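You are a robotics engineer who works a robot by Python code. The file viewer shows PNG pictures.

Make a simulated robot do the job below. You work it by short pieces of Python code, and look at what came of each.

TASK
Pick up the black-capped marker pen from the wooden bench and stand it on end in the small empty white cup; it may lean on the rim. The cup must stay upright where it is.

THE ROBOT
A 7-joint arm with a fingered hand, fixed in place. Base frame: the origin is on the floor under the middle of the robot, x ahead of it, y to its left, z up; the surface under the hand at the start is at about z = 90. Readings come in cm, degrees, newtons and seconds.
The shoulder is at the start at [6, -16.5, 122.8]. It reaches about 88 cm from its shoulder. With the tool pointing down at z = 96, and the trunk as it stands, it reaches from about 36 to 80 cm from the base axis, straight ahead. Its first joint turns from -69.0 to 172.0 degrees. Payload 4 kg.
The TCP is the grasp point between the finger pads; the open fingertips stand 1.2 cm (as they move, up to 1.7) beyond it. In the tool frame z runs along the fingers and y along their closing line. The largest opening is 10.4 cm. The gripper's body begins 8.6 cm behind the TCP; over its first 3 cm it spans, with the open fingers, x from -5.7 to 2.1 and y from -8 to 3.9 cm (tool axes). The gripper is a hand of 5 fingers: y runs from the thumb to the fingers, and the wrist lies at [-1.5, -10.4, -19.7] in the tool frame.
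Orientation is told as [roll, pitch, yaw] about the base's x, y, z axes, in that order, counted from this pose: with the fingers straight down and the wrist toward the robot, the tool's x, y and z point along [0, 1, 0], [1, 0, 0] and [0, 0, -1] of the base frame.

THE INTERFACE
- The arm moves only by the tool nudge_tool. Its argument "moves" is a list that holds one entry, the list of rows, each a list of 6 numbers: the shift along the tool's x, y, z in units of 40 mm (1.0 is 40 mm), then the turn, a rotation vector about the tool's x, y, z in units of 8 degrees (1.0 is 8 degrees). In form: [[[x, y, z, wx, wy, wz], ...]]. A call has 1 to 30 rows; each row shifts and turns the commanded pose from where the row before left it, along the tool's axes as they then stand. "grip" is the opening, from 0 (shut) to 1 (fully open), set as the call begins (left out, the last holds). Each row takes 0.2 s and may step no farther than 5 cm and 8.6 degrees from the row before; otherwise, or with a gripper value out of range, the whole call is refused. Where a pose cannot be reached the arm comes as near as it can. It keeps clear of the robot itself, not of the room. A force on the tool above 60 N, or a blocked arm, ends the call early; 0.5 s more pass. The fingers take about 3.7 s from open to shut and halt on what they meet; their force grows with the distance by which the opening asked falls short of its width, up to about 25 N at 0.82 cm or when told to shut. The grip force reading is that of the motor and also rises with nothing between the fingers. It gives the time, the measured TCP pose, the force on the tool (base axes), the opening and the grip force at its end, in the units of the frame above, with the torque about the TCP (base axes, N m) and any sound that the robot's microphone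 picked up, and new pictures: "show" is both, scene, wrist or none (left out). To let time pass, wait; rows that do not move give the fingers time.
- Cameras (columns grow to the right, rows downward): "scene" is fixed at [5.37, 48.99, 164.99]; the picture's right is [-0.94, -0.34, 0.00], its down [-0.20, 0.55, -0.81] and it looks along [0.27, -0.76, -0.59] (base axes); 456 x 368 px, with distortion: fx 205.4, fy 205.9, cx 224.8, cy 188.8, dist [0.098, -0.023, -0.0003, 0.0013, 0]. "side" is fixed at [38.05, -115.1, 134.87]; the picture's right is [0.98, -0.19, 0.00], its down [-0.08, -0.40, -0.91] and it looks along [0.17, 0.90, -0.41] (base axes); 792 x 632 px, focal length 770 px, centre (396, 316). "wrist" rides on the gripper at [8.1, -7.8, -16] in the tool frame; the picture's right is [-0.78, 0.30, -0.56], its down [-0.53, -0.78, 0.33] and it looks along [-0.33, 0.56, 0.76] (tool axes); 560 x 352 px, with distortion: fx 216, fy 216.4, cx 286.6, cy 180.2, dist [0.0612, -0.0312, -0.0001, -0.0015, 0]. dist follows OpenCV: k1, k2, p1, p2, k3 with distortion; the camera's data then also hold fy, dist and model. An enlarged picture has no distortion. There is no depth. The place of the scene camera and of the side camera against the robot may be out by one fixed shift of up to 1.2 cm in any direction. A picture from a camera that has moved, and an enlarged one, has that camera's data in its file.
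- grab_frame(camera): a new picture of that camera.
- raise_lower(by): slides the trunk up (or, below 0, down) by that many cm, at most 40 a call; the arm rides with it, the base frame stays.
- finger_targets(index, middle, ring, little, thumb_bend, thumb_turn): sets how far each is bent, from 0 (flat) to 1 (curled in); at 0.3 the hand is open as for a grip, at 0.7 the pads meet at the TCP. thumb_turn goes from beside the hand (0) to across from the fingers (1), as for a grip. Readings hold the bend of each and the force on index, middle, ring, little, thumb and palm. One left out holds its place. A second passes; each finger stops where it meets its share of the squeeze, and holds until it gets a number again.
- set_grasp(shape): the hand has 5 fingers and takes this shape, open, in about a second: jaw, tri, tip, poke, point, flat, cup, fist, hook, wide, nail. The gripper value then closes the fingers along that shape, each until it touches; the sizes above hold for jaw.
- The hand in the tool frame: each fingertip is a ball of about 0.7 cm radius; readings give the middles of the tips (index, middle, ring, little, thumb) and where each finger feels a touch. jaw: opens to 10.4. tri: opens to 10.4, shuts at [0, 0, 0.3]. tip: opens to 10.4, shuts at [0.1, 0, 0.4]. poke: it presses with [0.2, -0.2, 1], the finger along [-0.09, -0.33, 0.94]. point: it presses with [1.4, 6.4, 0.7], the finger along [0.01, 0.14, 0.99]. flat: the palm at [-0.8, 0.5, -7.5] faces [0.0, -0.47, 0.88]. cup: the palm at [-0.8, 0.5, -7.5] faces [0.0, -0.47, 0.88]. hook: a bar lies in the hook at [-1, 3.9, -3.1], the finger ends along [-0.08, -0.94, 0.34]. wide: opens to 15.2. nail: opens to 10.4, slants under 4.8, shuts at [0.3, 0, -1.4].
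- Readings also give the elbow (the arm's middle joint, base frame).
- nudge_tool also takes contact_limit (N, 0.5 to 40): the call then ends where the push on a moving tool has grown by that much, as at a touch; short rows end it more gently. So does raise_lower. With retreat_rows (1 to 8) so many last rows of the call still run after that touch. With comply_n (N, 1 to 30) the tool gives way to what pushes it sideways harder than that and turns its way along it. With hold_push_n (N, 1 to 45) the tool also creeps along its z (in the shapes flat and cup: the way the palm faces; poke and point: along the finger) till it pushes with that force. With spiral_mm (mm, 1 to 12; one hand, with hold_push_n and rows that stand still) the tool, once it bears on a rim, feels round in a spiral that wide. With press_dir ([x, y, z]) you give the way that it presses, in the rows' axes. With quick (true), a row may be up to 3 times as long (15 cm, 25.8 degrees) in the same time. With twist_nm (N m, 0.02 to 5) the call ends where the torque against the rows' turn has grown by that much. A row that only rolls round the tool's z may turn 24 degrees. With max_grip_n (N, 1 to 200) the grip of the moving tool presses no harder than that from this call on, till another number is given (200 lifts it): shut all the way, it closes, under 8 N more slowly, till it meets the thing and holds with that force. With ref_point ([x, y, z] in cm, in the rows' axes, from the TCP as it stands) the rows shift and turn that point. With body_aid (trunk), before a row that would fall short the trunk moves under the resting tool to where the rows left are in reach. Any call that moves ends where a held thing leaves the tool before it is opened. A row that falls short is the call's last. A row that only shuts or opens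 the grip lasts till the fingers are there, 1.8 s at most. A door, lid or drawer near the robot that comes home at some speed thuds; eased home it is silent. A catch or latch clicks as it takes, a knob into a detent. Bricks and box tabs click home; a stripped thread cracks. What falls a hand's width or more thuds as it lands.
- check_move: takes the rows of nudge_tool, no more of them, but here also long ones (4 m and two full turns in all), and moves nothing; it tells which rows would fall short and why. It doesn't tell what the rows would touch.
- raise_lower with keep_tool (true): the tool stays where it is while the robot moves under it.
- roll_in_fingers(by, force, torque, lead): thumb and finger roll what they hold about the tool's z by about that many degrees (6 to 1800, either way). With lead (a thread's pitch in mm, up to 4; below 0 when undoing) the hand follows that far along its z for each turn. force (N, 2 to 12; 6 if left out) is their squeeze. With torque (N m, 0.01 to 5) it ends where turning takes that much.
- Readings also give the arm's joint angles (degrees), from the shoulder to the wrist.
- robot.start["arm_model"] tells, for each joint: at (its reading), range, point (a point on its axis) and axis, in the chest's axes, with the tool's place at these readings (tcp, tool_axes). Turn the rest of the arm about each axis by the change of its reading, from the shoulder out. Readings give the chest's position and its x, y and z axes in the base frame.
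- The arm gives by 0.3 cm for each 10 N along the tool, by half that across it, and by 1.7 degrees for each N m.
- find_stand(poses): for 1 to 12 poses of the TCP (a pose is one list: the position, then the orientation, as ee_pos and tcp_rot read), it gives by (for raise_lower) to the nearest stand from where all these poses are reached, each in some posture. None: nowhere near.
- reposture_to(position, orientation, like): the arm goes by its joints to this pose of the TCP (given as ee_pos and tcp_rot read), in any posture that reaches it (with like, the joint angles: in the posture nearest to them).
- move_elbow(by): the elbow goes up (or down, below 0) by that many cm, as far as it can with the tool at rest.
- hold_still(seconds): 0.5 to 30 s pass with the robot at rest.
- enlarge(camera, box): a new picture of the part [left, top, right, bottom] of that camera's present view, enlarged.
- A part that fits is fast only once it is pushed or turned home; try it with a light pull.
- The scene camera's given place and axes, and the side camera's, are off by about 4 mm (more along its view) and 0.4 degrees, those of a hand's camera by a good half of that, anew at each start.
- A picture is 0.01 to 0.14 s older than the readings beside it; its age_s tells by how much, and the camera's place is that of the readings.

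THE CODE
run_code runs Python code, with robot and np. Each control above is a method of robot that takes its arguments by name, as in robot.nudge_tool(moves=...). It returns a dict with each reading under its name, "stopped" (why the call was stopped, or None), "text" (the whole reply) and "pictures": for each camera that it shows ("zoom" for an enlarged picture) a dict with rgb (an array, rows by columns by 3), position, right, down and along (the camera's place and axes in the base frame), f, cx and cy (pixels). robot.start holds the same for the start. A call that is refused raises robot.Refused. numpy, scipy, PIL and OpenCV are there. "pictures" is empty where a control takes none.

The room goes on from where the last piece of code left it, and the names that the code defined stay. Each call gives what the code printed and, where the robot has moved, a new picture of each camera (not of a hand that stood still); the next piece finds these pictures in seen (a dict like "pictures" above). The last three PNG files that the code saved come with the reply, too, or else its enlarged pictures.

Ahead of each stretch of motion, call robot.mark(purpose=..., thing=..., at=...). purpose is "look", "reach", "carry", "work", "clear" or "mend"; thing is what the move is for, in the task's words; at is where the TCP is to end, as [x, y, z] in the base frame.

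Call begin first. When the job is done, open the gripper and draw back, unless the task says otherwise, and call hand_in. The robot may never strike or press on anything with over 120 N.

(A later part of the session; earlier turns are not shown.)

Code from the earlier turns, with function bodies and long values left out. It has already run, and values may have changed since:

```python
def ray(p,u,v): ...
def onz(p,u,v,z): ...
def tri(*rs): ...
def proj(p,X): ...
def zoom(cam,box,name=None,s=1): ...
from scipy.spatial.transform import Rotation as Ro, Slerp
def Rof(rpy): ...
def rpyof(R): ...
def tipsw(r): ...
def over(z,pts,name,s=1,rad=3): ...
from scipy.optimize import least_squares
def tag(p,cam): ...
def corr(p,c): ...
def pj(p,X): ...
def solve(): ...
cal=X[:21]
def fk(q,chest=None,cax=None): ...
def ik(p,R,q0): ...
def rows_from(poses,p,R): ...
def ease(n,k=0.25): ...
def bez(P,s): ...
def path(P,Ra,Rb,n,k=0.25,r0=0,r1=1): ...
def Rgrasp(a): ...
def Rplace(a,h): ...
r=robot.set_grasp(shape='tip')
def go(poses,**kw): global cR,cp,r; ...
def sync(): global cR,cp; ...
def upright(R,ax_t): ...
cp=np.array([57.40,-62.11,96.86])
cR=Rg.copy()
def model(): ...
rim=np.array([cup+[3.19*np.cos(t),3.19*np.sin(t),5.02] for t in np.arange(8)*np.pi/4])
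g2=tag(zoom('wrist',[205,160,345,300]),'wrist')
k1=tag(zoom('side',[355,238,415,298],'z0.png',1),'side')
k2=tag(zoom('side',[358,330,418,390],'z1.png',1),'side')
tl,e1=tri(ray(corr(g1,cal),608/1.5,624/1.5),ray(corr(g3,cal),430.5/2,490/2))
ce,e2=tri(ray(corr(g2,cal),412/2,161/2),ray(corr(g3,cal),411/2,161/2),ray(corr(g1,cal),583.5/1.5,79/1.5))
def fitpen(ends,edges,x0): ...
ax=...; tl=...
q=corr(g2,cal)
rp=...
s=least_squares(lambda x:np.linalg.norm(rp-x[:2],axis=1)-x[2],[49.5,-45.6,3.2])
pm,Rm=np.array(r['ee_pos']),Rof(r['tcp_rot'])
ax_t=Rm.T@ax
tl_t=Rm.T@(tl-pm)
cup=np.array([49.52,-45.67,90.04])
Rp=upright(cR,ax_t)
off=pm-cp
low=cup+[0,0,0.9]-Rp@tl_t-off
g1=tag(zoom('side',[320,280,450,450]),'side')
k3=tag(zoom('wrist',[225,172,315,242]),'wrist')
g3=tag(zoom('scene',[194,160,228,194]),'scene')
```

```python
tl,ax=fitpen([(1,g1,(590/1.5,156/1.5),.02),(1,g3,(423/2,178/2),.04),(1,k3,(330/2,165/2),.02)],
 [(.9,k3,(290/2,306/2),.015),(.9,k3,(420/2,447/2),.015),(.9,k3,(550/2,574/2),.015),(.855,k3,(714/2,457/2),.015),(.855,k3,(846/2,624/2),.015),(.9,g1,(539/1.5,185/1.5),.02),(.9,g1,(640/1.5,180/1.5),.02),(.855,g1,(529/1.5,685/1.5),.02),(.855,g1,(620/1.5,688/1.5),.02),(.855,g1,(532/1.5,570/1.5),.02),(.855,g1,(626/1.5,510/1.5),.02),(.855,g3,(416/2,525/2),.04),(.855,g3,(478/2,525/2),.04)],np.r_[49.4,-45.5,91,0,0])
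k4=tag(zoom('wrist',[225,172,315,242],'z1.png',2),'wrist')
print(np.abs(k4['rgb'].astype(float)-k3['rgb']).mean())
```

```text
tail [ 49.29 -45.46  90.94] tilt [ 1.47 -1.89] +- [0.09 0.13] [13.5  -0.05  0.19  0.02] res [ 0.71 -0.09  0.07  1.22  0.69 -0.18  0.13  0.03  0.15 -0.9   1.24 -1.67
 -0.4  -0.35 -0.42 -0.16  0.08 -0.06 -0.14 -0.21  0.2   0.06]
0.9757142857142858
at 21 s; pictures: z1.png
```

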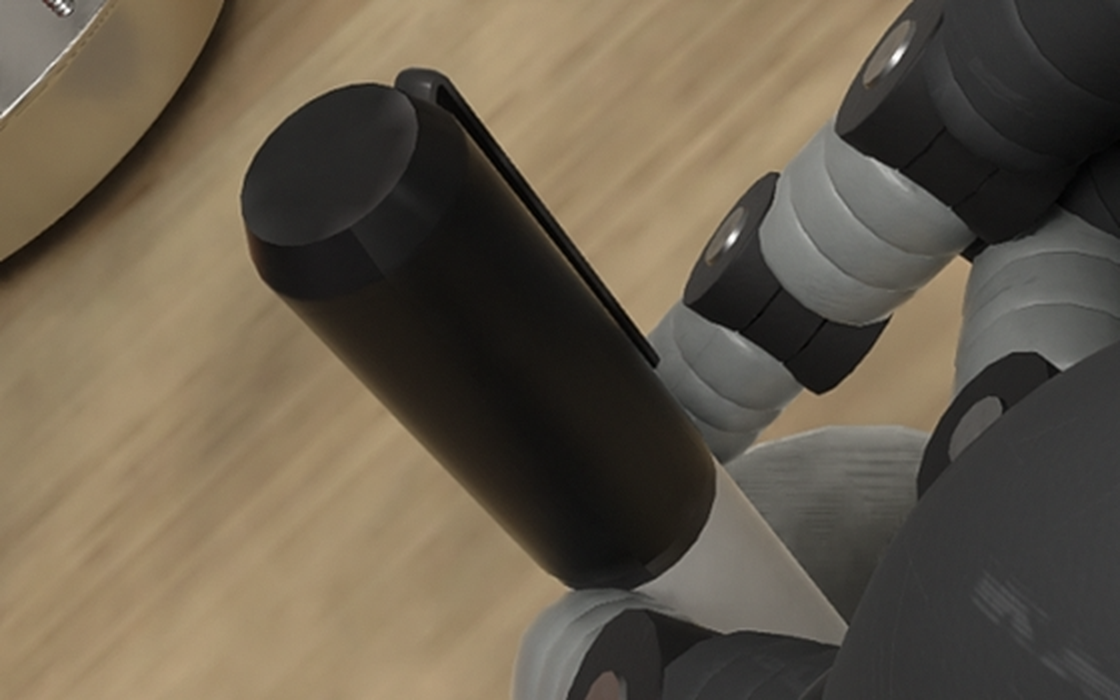

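```python
pm,Rm=np.array(r['ee_pos']),Rof(r['tcp_rot'])
ax_old=ax_t.copy();ax_t=Rm.T@ax;tl_t=Rm.T@(tl-pm)
am=0.7*ax_t+0.3*ax_old;am/=np.linalg.norm(am)
Rp=upright(cR,am)
sl=Slerp([0,1],Ro.from_matrix([cR,Rp]))
ps=[(cp+[0,0,-0.1*(i+1)],sl(min(1,(i+1)/3)).as_matrix()) for i in range(10)]
go(ps,contact_limit=1.5)
print(tipsw(r),model())
g1=tag(zoom('side',[320,280,450,450],'z0.png',1.5),'side')
k3=tag(zoom('wrist',[225,172,315,242],'z1.png',2),'wrist')
g3=tag(zoom('scene',[194,160,228,194],'z2.png',2),'scene')
```

```text
clock: 23.4
ee_pos: [49.4, -46.3, 98.58]
tcp_rot: [59.4, 1.3, -55.0]
ft_force: [-1.0, 0.2, 0.4]
ft_torque: [0.0, -0.01, 0.0]
opening: 0.77
gripper_force: 4.7
shape: tip
bend: [0.65, 0.99, 1.0, 1.0, 0.66, 1.0]
finger forces: [5.4, 0.0, 0.0, 0.1, 5.5, 0.1]
fingertips: [[0.07, 1.02, 0.51], [-0.95, -0.31, -5.61], [-2.56, -0.51, -6.28], [-3.67, -0.7, -6.86], [0.0, -1.61, 0.26]]
touch: [[0.05, 0.69, 0.49], -, -, -, [0.01, -1.05, 0.43]]
joint angles: [117.5, 108.6, -136.6, 109.5, -155.6, 14.6, -54.1]
elbow: [-1.72, -49.36, 117.02]
joints allow a turn about the tool's z of: [340.0, -20.0]
trunk travel left (down, up): [-72.3, 18.7]
chest position: [0.0, -0.42, 122.84]
chest axes: [[1.0, 0.0, -0.0006], [0.0, 1.0, 0.0041], [0.0006, -0.0041, 1.0]]
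stopped in row 8: the force on the tool changed by as much as was asked; the commanded pose now lies on the row's line, as far along as the tool got
commanded [ 49.4  -46.3   98.58] [ 59.4   1.3 -55. ]
[[ 50.37 -46.86  98.36]
 [ 44.9  -49.13 100.62]
 [ 43.63 -49.75  99.58]
 [ 42.64 -50.19  98.93]
 [ 48.66 -44.85  98.48]] [[ 49.43 -45.68  90.29]
 [ 49.52 -45.78  98.49]
 [ 49.57 -45.84 103.79]]
at 23 s; pictures: scene, wrist, side, z0.png, z1.png, z2.png
```

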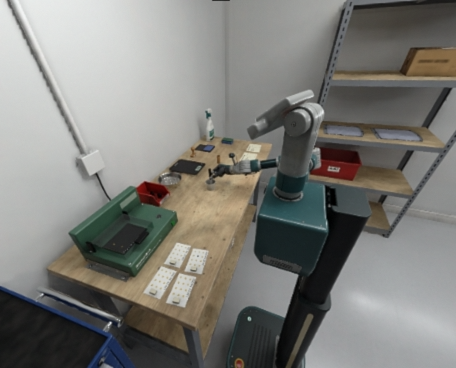

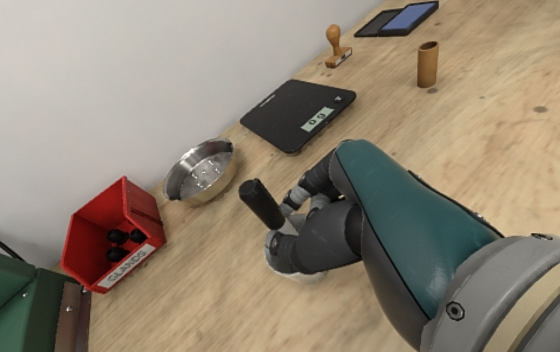

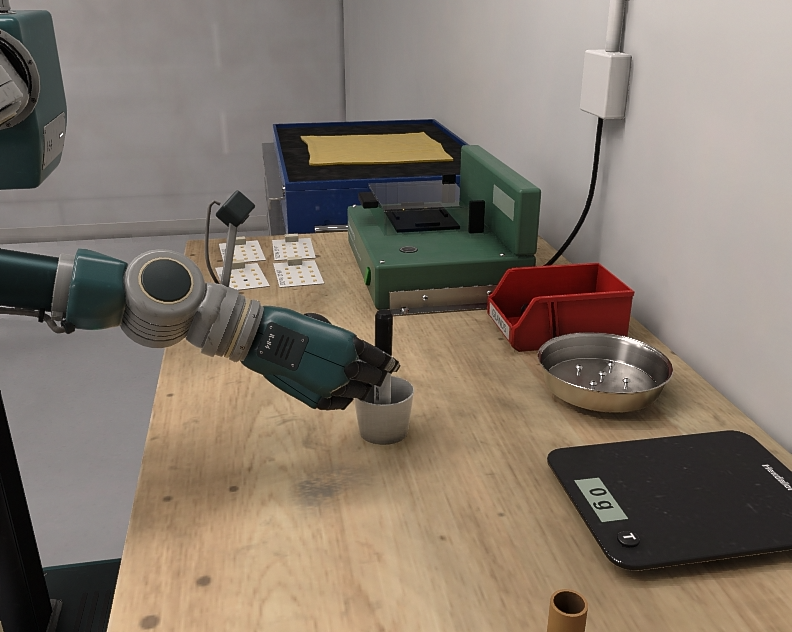

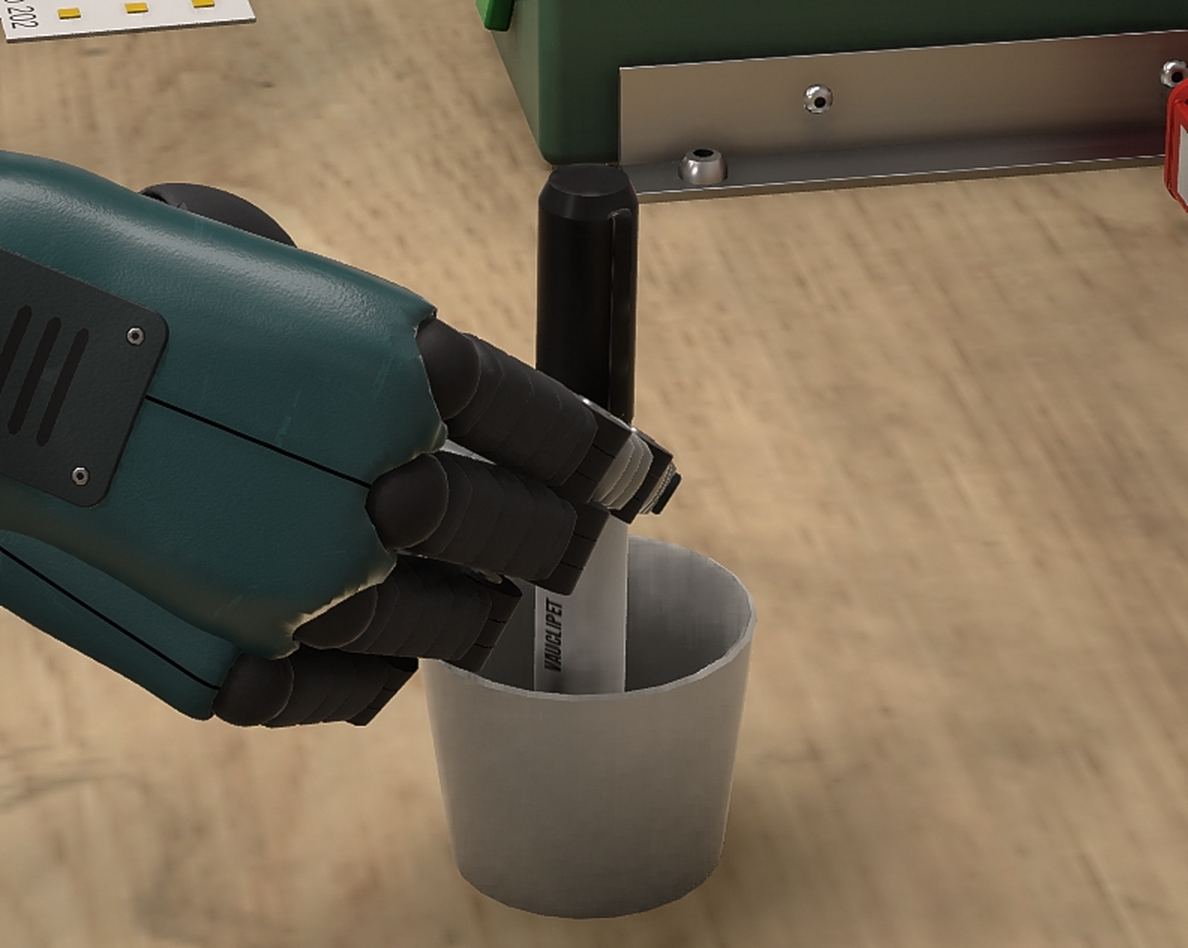

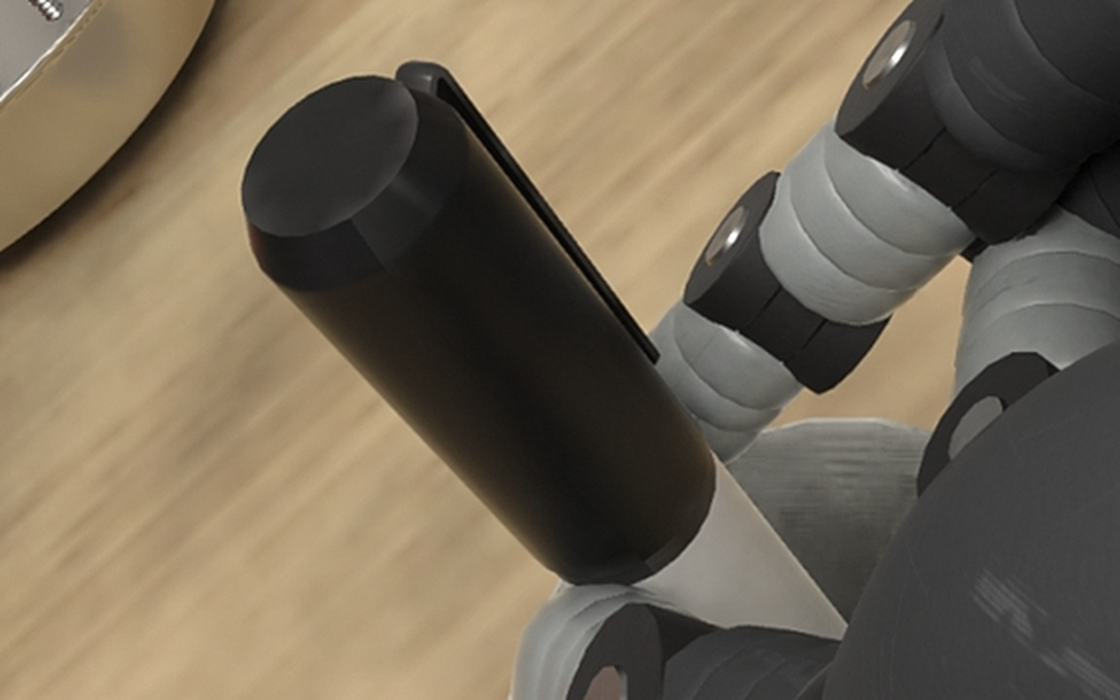

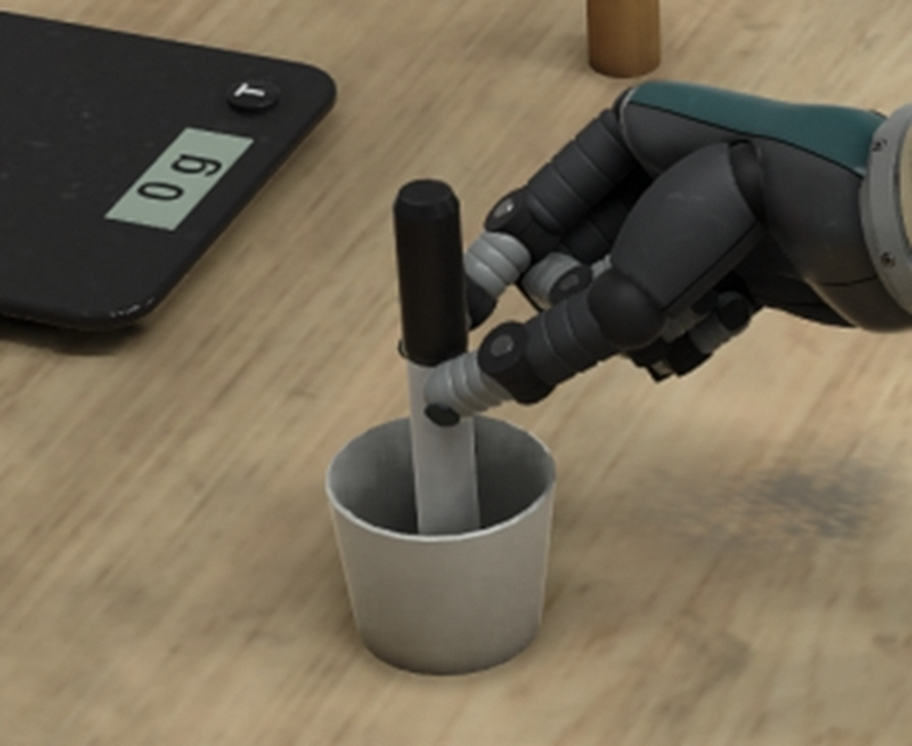

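```python
tl,ax=fitpen([(1,g1,(588/1.5,181/1.5),.02),(1,g3,(425/2,192/2),.04),(1,k3,(330/2,157/2),.02)],
 [(.9,k3,(290/2,298/2),.015),(.9,k3,(420/2,440/2),.015),(.9,k3,(550/2,571/2),.015),(.855,k3,(713/2,453/2),.015),(.855,k3,(846/2,625/2),.015),(.9,g1,(538/1.5,210/1.5),.02),(.9,g1,(638.5/1.5,205/1.5),.02),(.855,g1,(534/1.5,685/1.5),.02),(.855,g1,(625/1.5,688/1.5),.02),(.855,g1,(535/1.5,595/1.5),.02),(.855,g1,(629/1.5,530/1.5),.02),(.855,g3,(418/2,525/2),.04),(.855,g3,(480/2,525/2),.04)],np.r_[49.4,-45.5,90.3,0,0])
if np.degrees(np.linalg.norm(ax[:2]))<2:
    d=np.array([np.cos(np.radians(35)),np.sin(np.radians(35)),0])
    end=cp-d*9+[0,0,10]
    robot.mark(purpose='clear',thing='black-capped marker pen',at=[float(v) for v in end])
    go([(cp,cR)]*2,grip=0.4)
    print(tipsw(r))
    g1=tag(zoom('side',[320,280,450,450],'z0.png',1.5),'side')
    k3=tag(zoom('wrist',[205,160,345,300],'z1.png',2),'wrist')
    g3=tag(zoom('scene',[194,160,228,194],'z2.png',2),'scene')
    ps=path([cp,cp-d*6+[0,0,1],end],cR,cR,10)
    print(robot.check_move(moves=[rows_from(ps,cp,cR)])['text'])
```

```text
tail [ 49.36 -45.69  90.47] tilt [ 1.01 -1.18] +- [0.09 0.13] [13.5  -0.05  0.17  0.08] res [ 0.88  0.05  0.45  1.24  0.29  0.45  0.37  0.28  0.46 -0.93  0.52 -1.98
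 -0.68 -0.88 -0.53 -0.27 -0.15 -0.07 -0.    0.24 -0.3   0.64]
clock: 25.1
ee_pos: [49.42, -46.3, 98.59]
tcp_rot: [59.4, 1.3, -55.0]
ft_force: [0.2, 0.8, -0.8]
mean force: [-0.22, -0.03, 0.23]
ft_torque: [0.0, 0.02, 0.05]
opening: 4.39
gripper_force: 0.1
shape: tip
bend: [0.54, 0.93, 0.95, 0.96, 0.53, 1.0]
finger forces: [0.0, 0.0, 0.1, 0.0, 0.0, 0.1]
fingertips: [[0.0, 2.8, 0.41], [-0.92, -0.37, -4.57], [-2.46, -0.73, -5.63], [-3.65, -0.94, -6.22], [0.01, -2.85, 0.28]]
joint angles: [117.6, 108.6, -136.6, 109.5, -155.6, 14.6, -54.1]
elbow: [-1.72, -49.36, 117.02]
joints allow a turn about the tool's z of: [340.0, -20.0]
trunk travel left (down, up): [-72.3, 18.7]
chest position: [0.01, -0.43, 122.84]
chest axes: [[1.0, 0.0, -0.0007], [0.0, 1.0, 0.0042], [0.0007, -0.0042, 1.0]]
commanded [ 49.4  -46.3   98.58] [ 59.4   1.3 -55. ]
[[ 51.31 -48.39  98.32]
 [ 45.62 -48.55 100.13]
 [ 44.02 -49.21  99.35]
 [ 42.97 -49.67  98.64]
 [ 47.99 -43.82  98.52]]
every row is in reach
fingertips at the last pose, as now bent (base frame): [[43.8, -53.4, 108.5], [38.0, -53.6, 110.3], [36.5, -54.2, 109.4], [35.5, -54.7, 108.8], [40.4, -48.8, 108.6]]
at 25 s; pictures: scene, wrist, side, z0.png, z1.png, z2.png
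```

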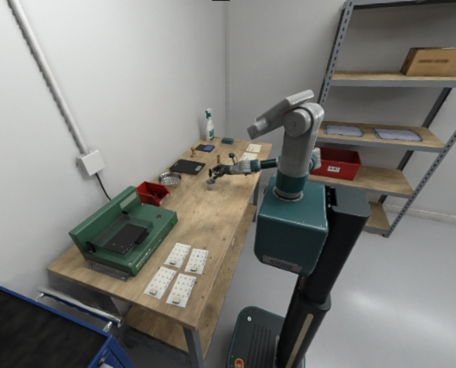

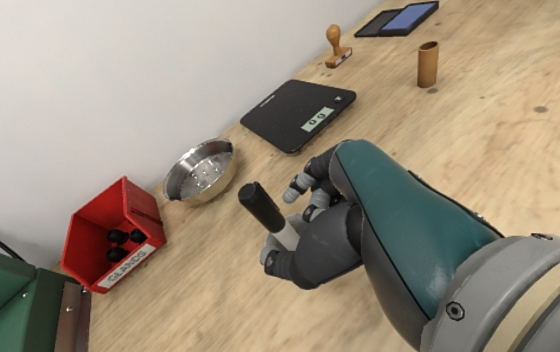

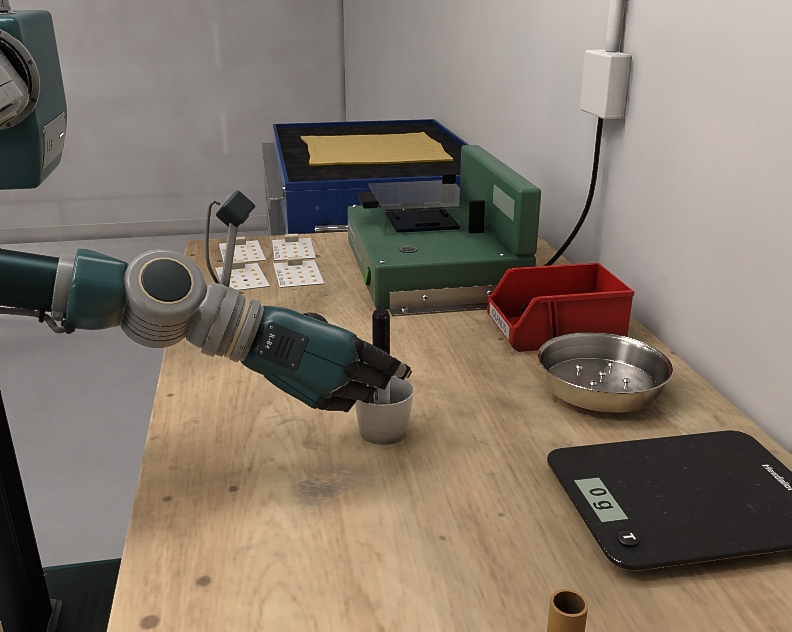

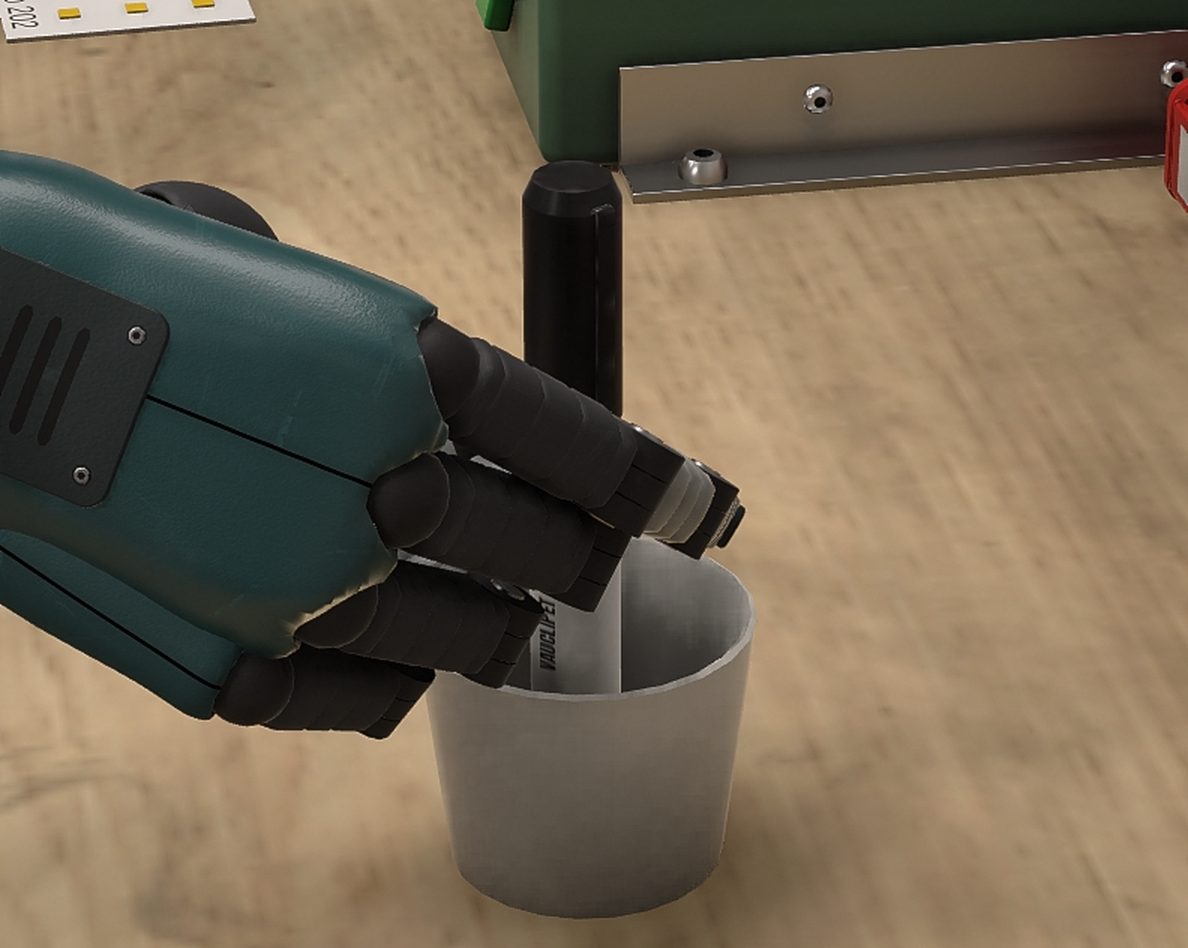

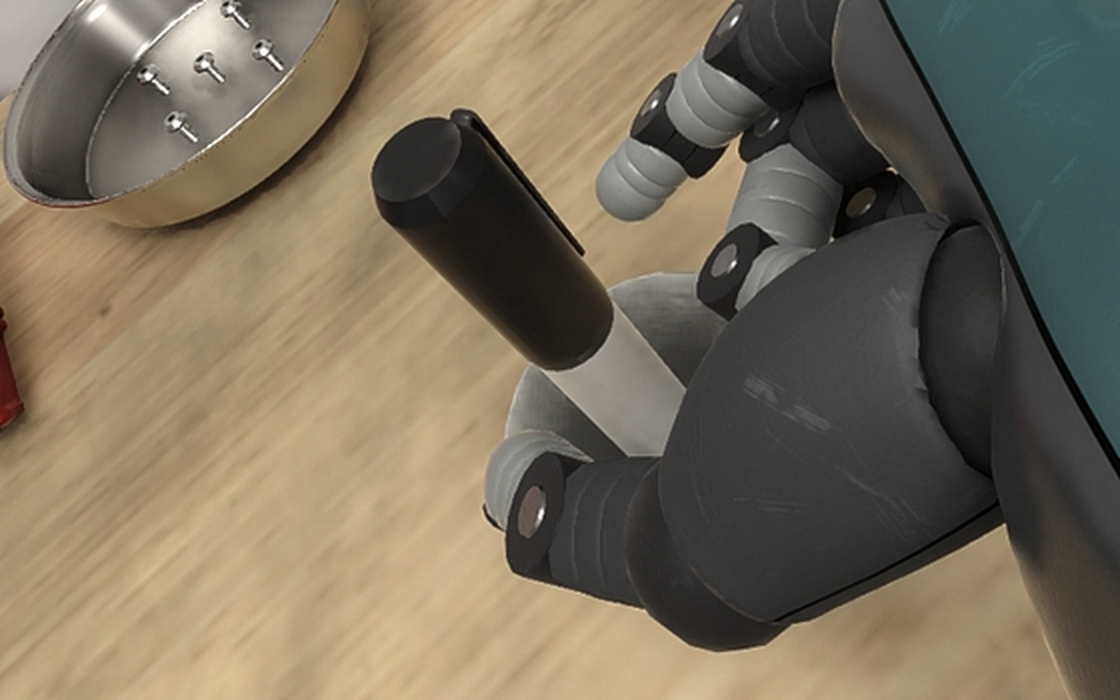

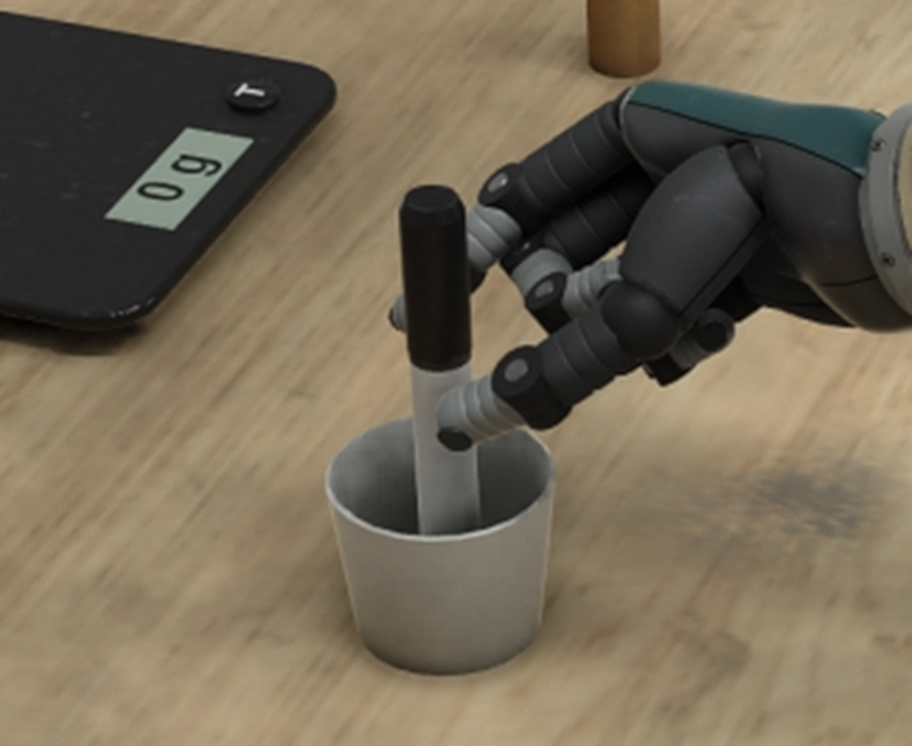

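```python
end=cp-d*11+[0,0,13]
ps=path([cp,cp-d*7+[0,0,2],end],cR,cR,12)
ck=robot.check_move(moves=[rows_from(ps,cp,cR)])['text'];print(ck)
if not ck.startswith('every'):
    end=cp-d*9+[0,0,10];ps=path([cp,cp-d*6+[0,0,1],end],cR,cR,10)
robot.mark(purpose='clear',thing='black-capped marker pen',at=[float(v) for v in end])
go(ps,grip=1)
g1=tag(zoom('side',[320,280,450,450]),'side');over(corr(g1,cal),rim,'z0.png',1.2)
g3=tag(zoom('scene',[194,160,228,194],'z2.png',2),'scene')
```

```text
every row is in reach
fingertips at the last pose, as now bent (base frame): [[42.1, -54.5, 111.4], [36.3, -54.7, 113.3], [34.8, -55.4, 112.4], [33.8, -55.8, 111.8], [38.8, -49.9, 111.6]]
clock: 27.9
ee_pos: [40.23, -52.47, 111.63]
tcp_rot: [59.5, 1.4, -54.9]
ft_force: [-0.3, 0.7, -0.2]
ft_torque: [-0.01, 0.01, 0.02]
opening: 9.44
gripper_force: 0.0
shape: tip
bend: [0.33, 0.93, 0.95, 0.96, 0.34, 0.98]
finger forces: [0.0, 0.0, 0.0, 0.0, 0.0, 0.0]
fingertips: [[-0.03, 5.38, 0.4], [-0.92, -0.37, -4.57], [-2.53, -0.68, -5.49], [-3.65, -0.94, -6.22], [-0.06, -5.95, 0.1]]
joint angles: [44.7, 126.5, -74.8, 112.9, -130.7, -9.4, -55.4]
elbow: [-6.55, -44.91, 136.61]
joints allow a turn about the tool's z of: [40.0, -120.0]
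trunk travel left (down, up): [-72.3, 18.7]
chest position: [-0.13, -0.57, 122.76]
chest axes: [[1.0, 0.0001, -0.0002], [-0.0001, 1.0, 0.0041], [0.0002, -0.0041, 1.0]]
commanded [ 40.39 -52.61 111.58] [ 59.4   1.3 -55. ]
at 29 s; pictures: scene, wrist, side, z0.png, z2.png
```

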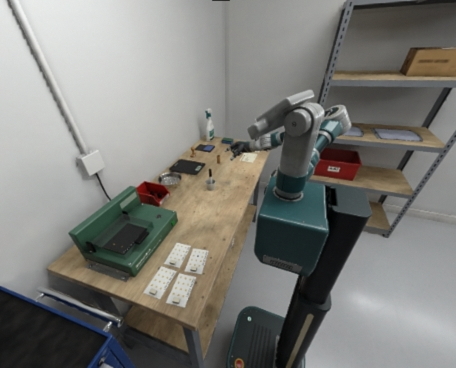

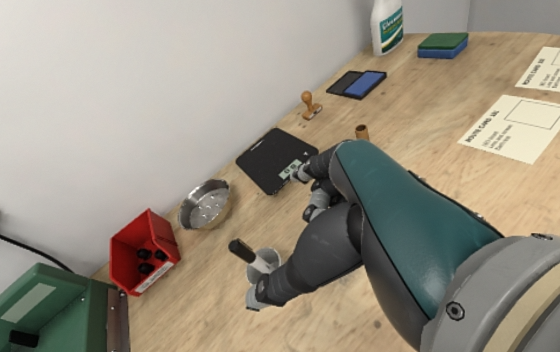

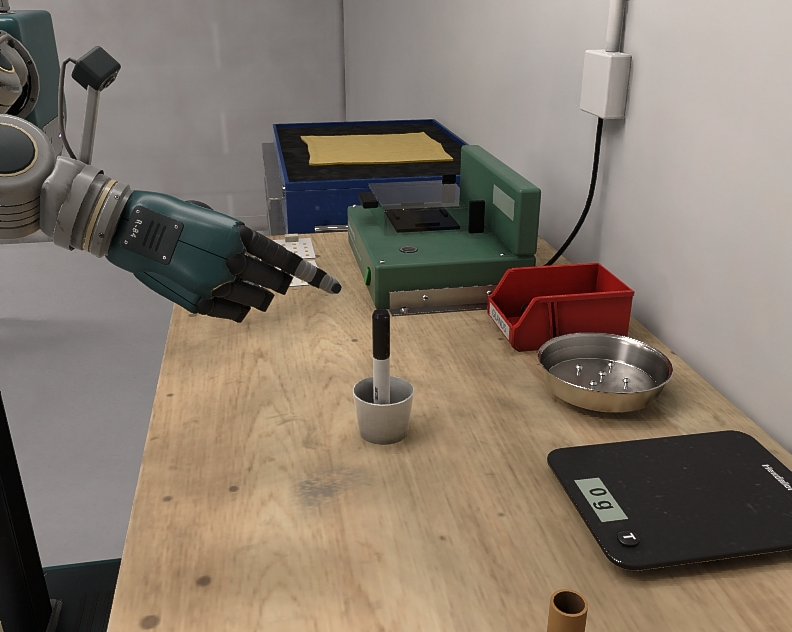

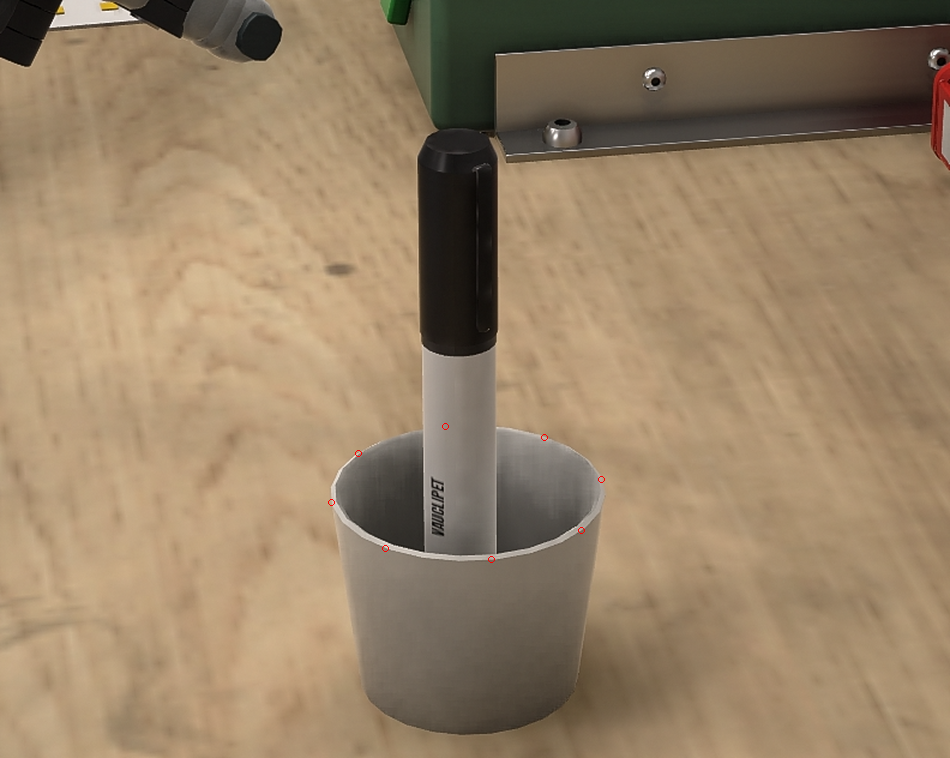

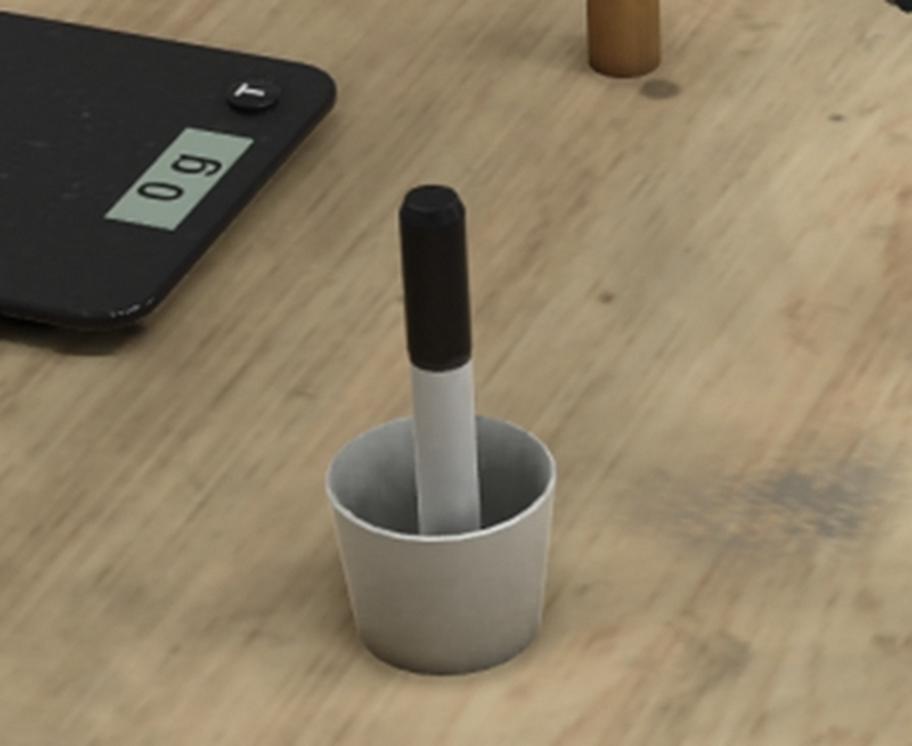

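Request:
hand_in()

```text
Handed in.
```

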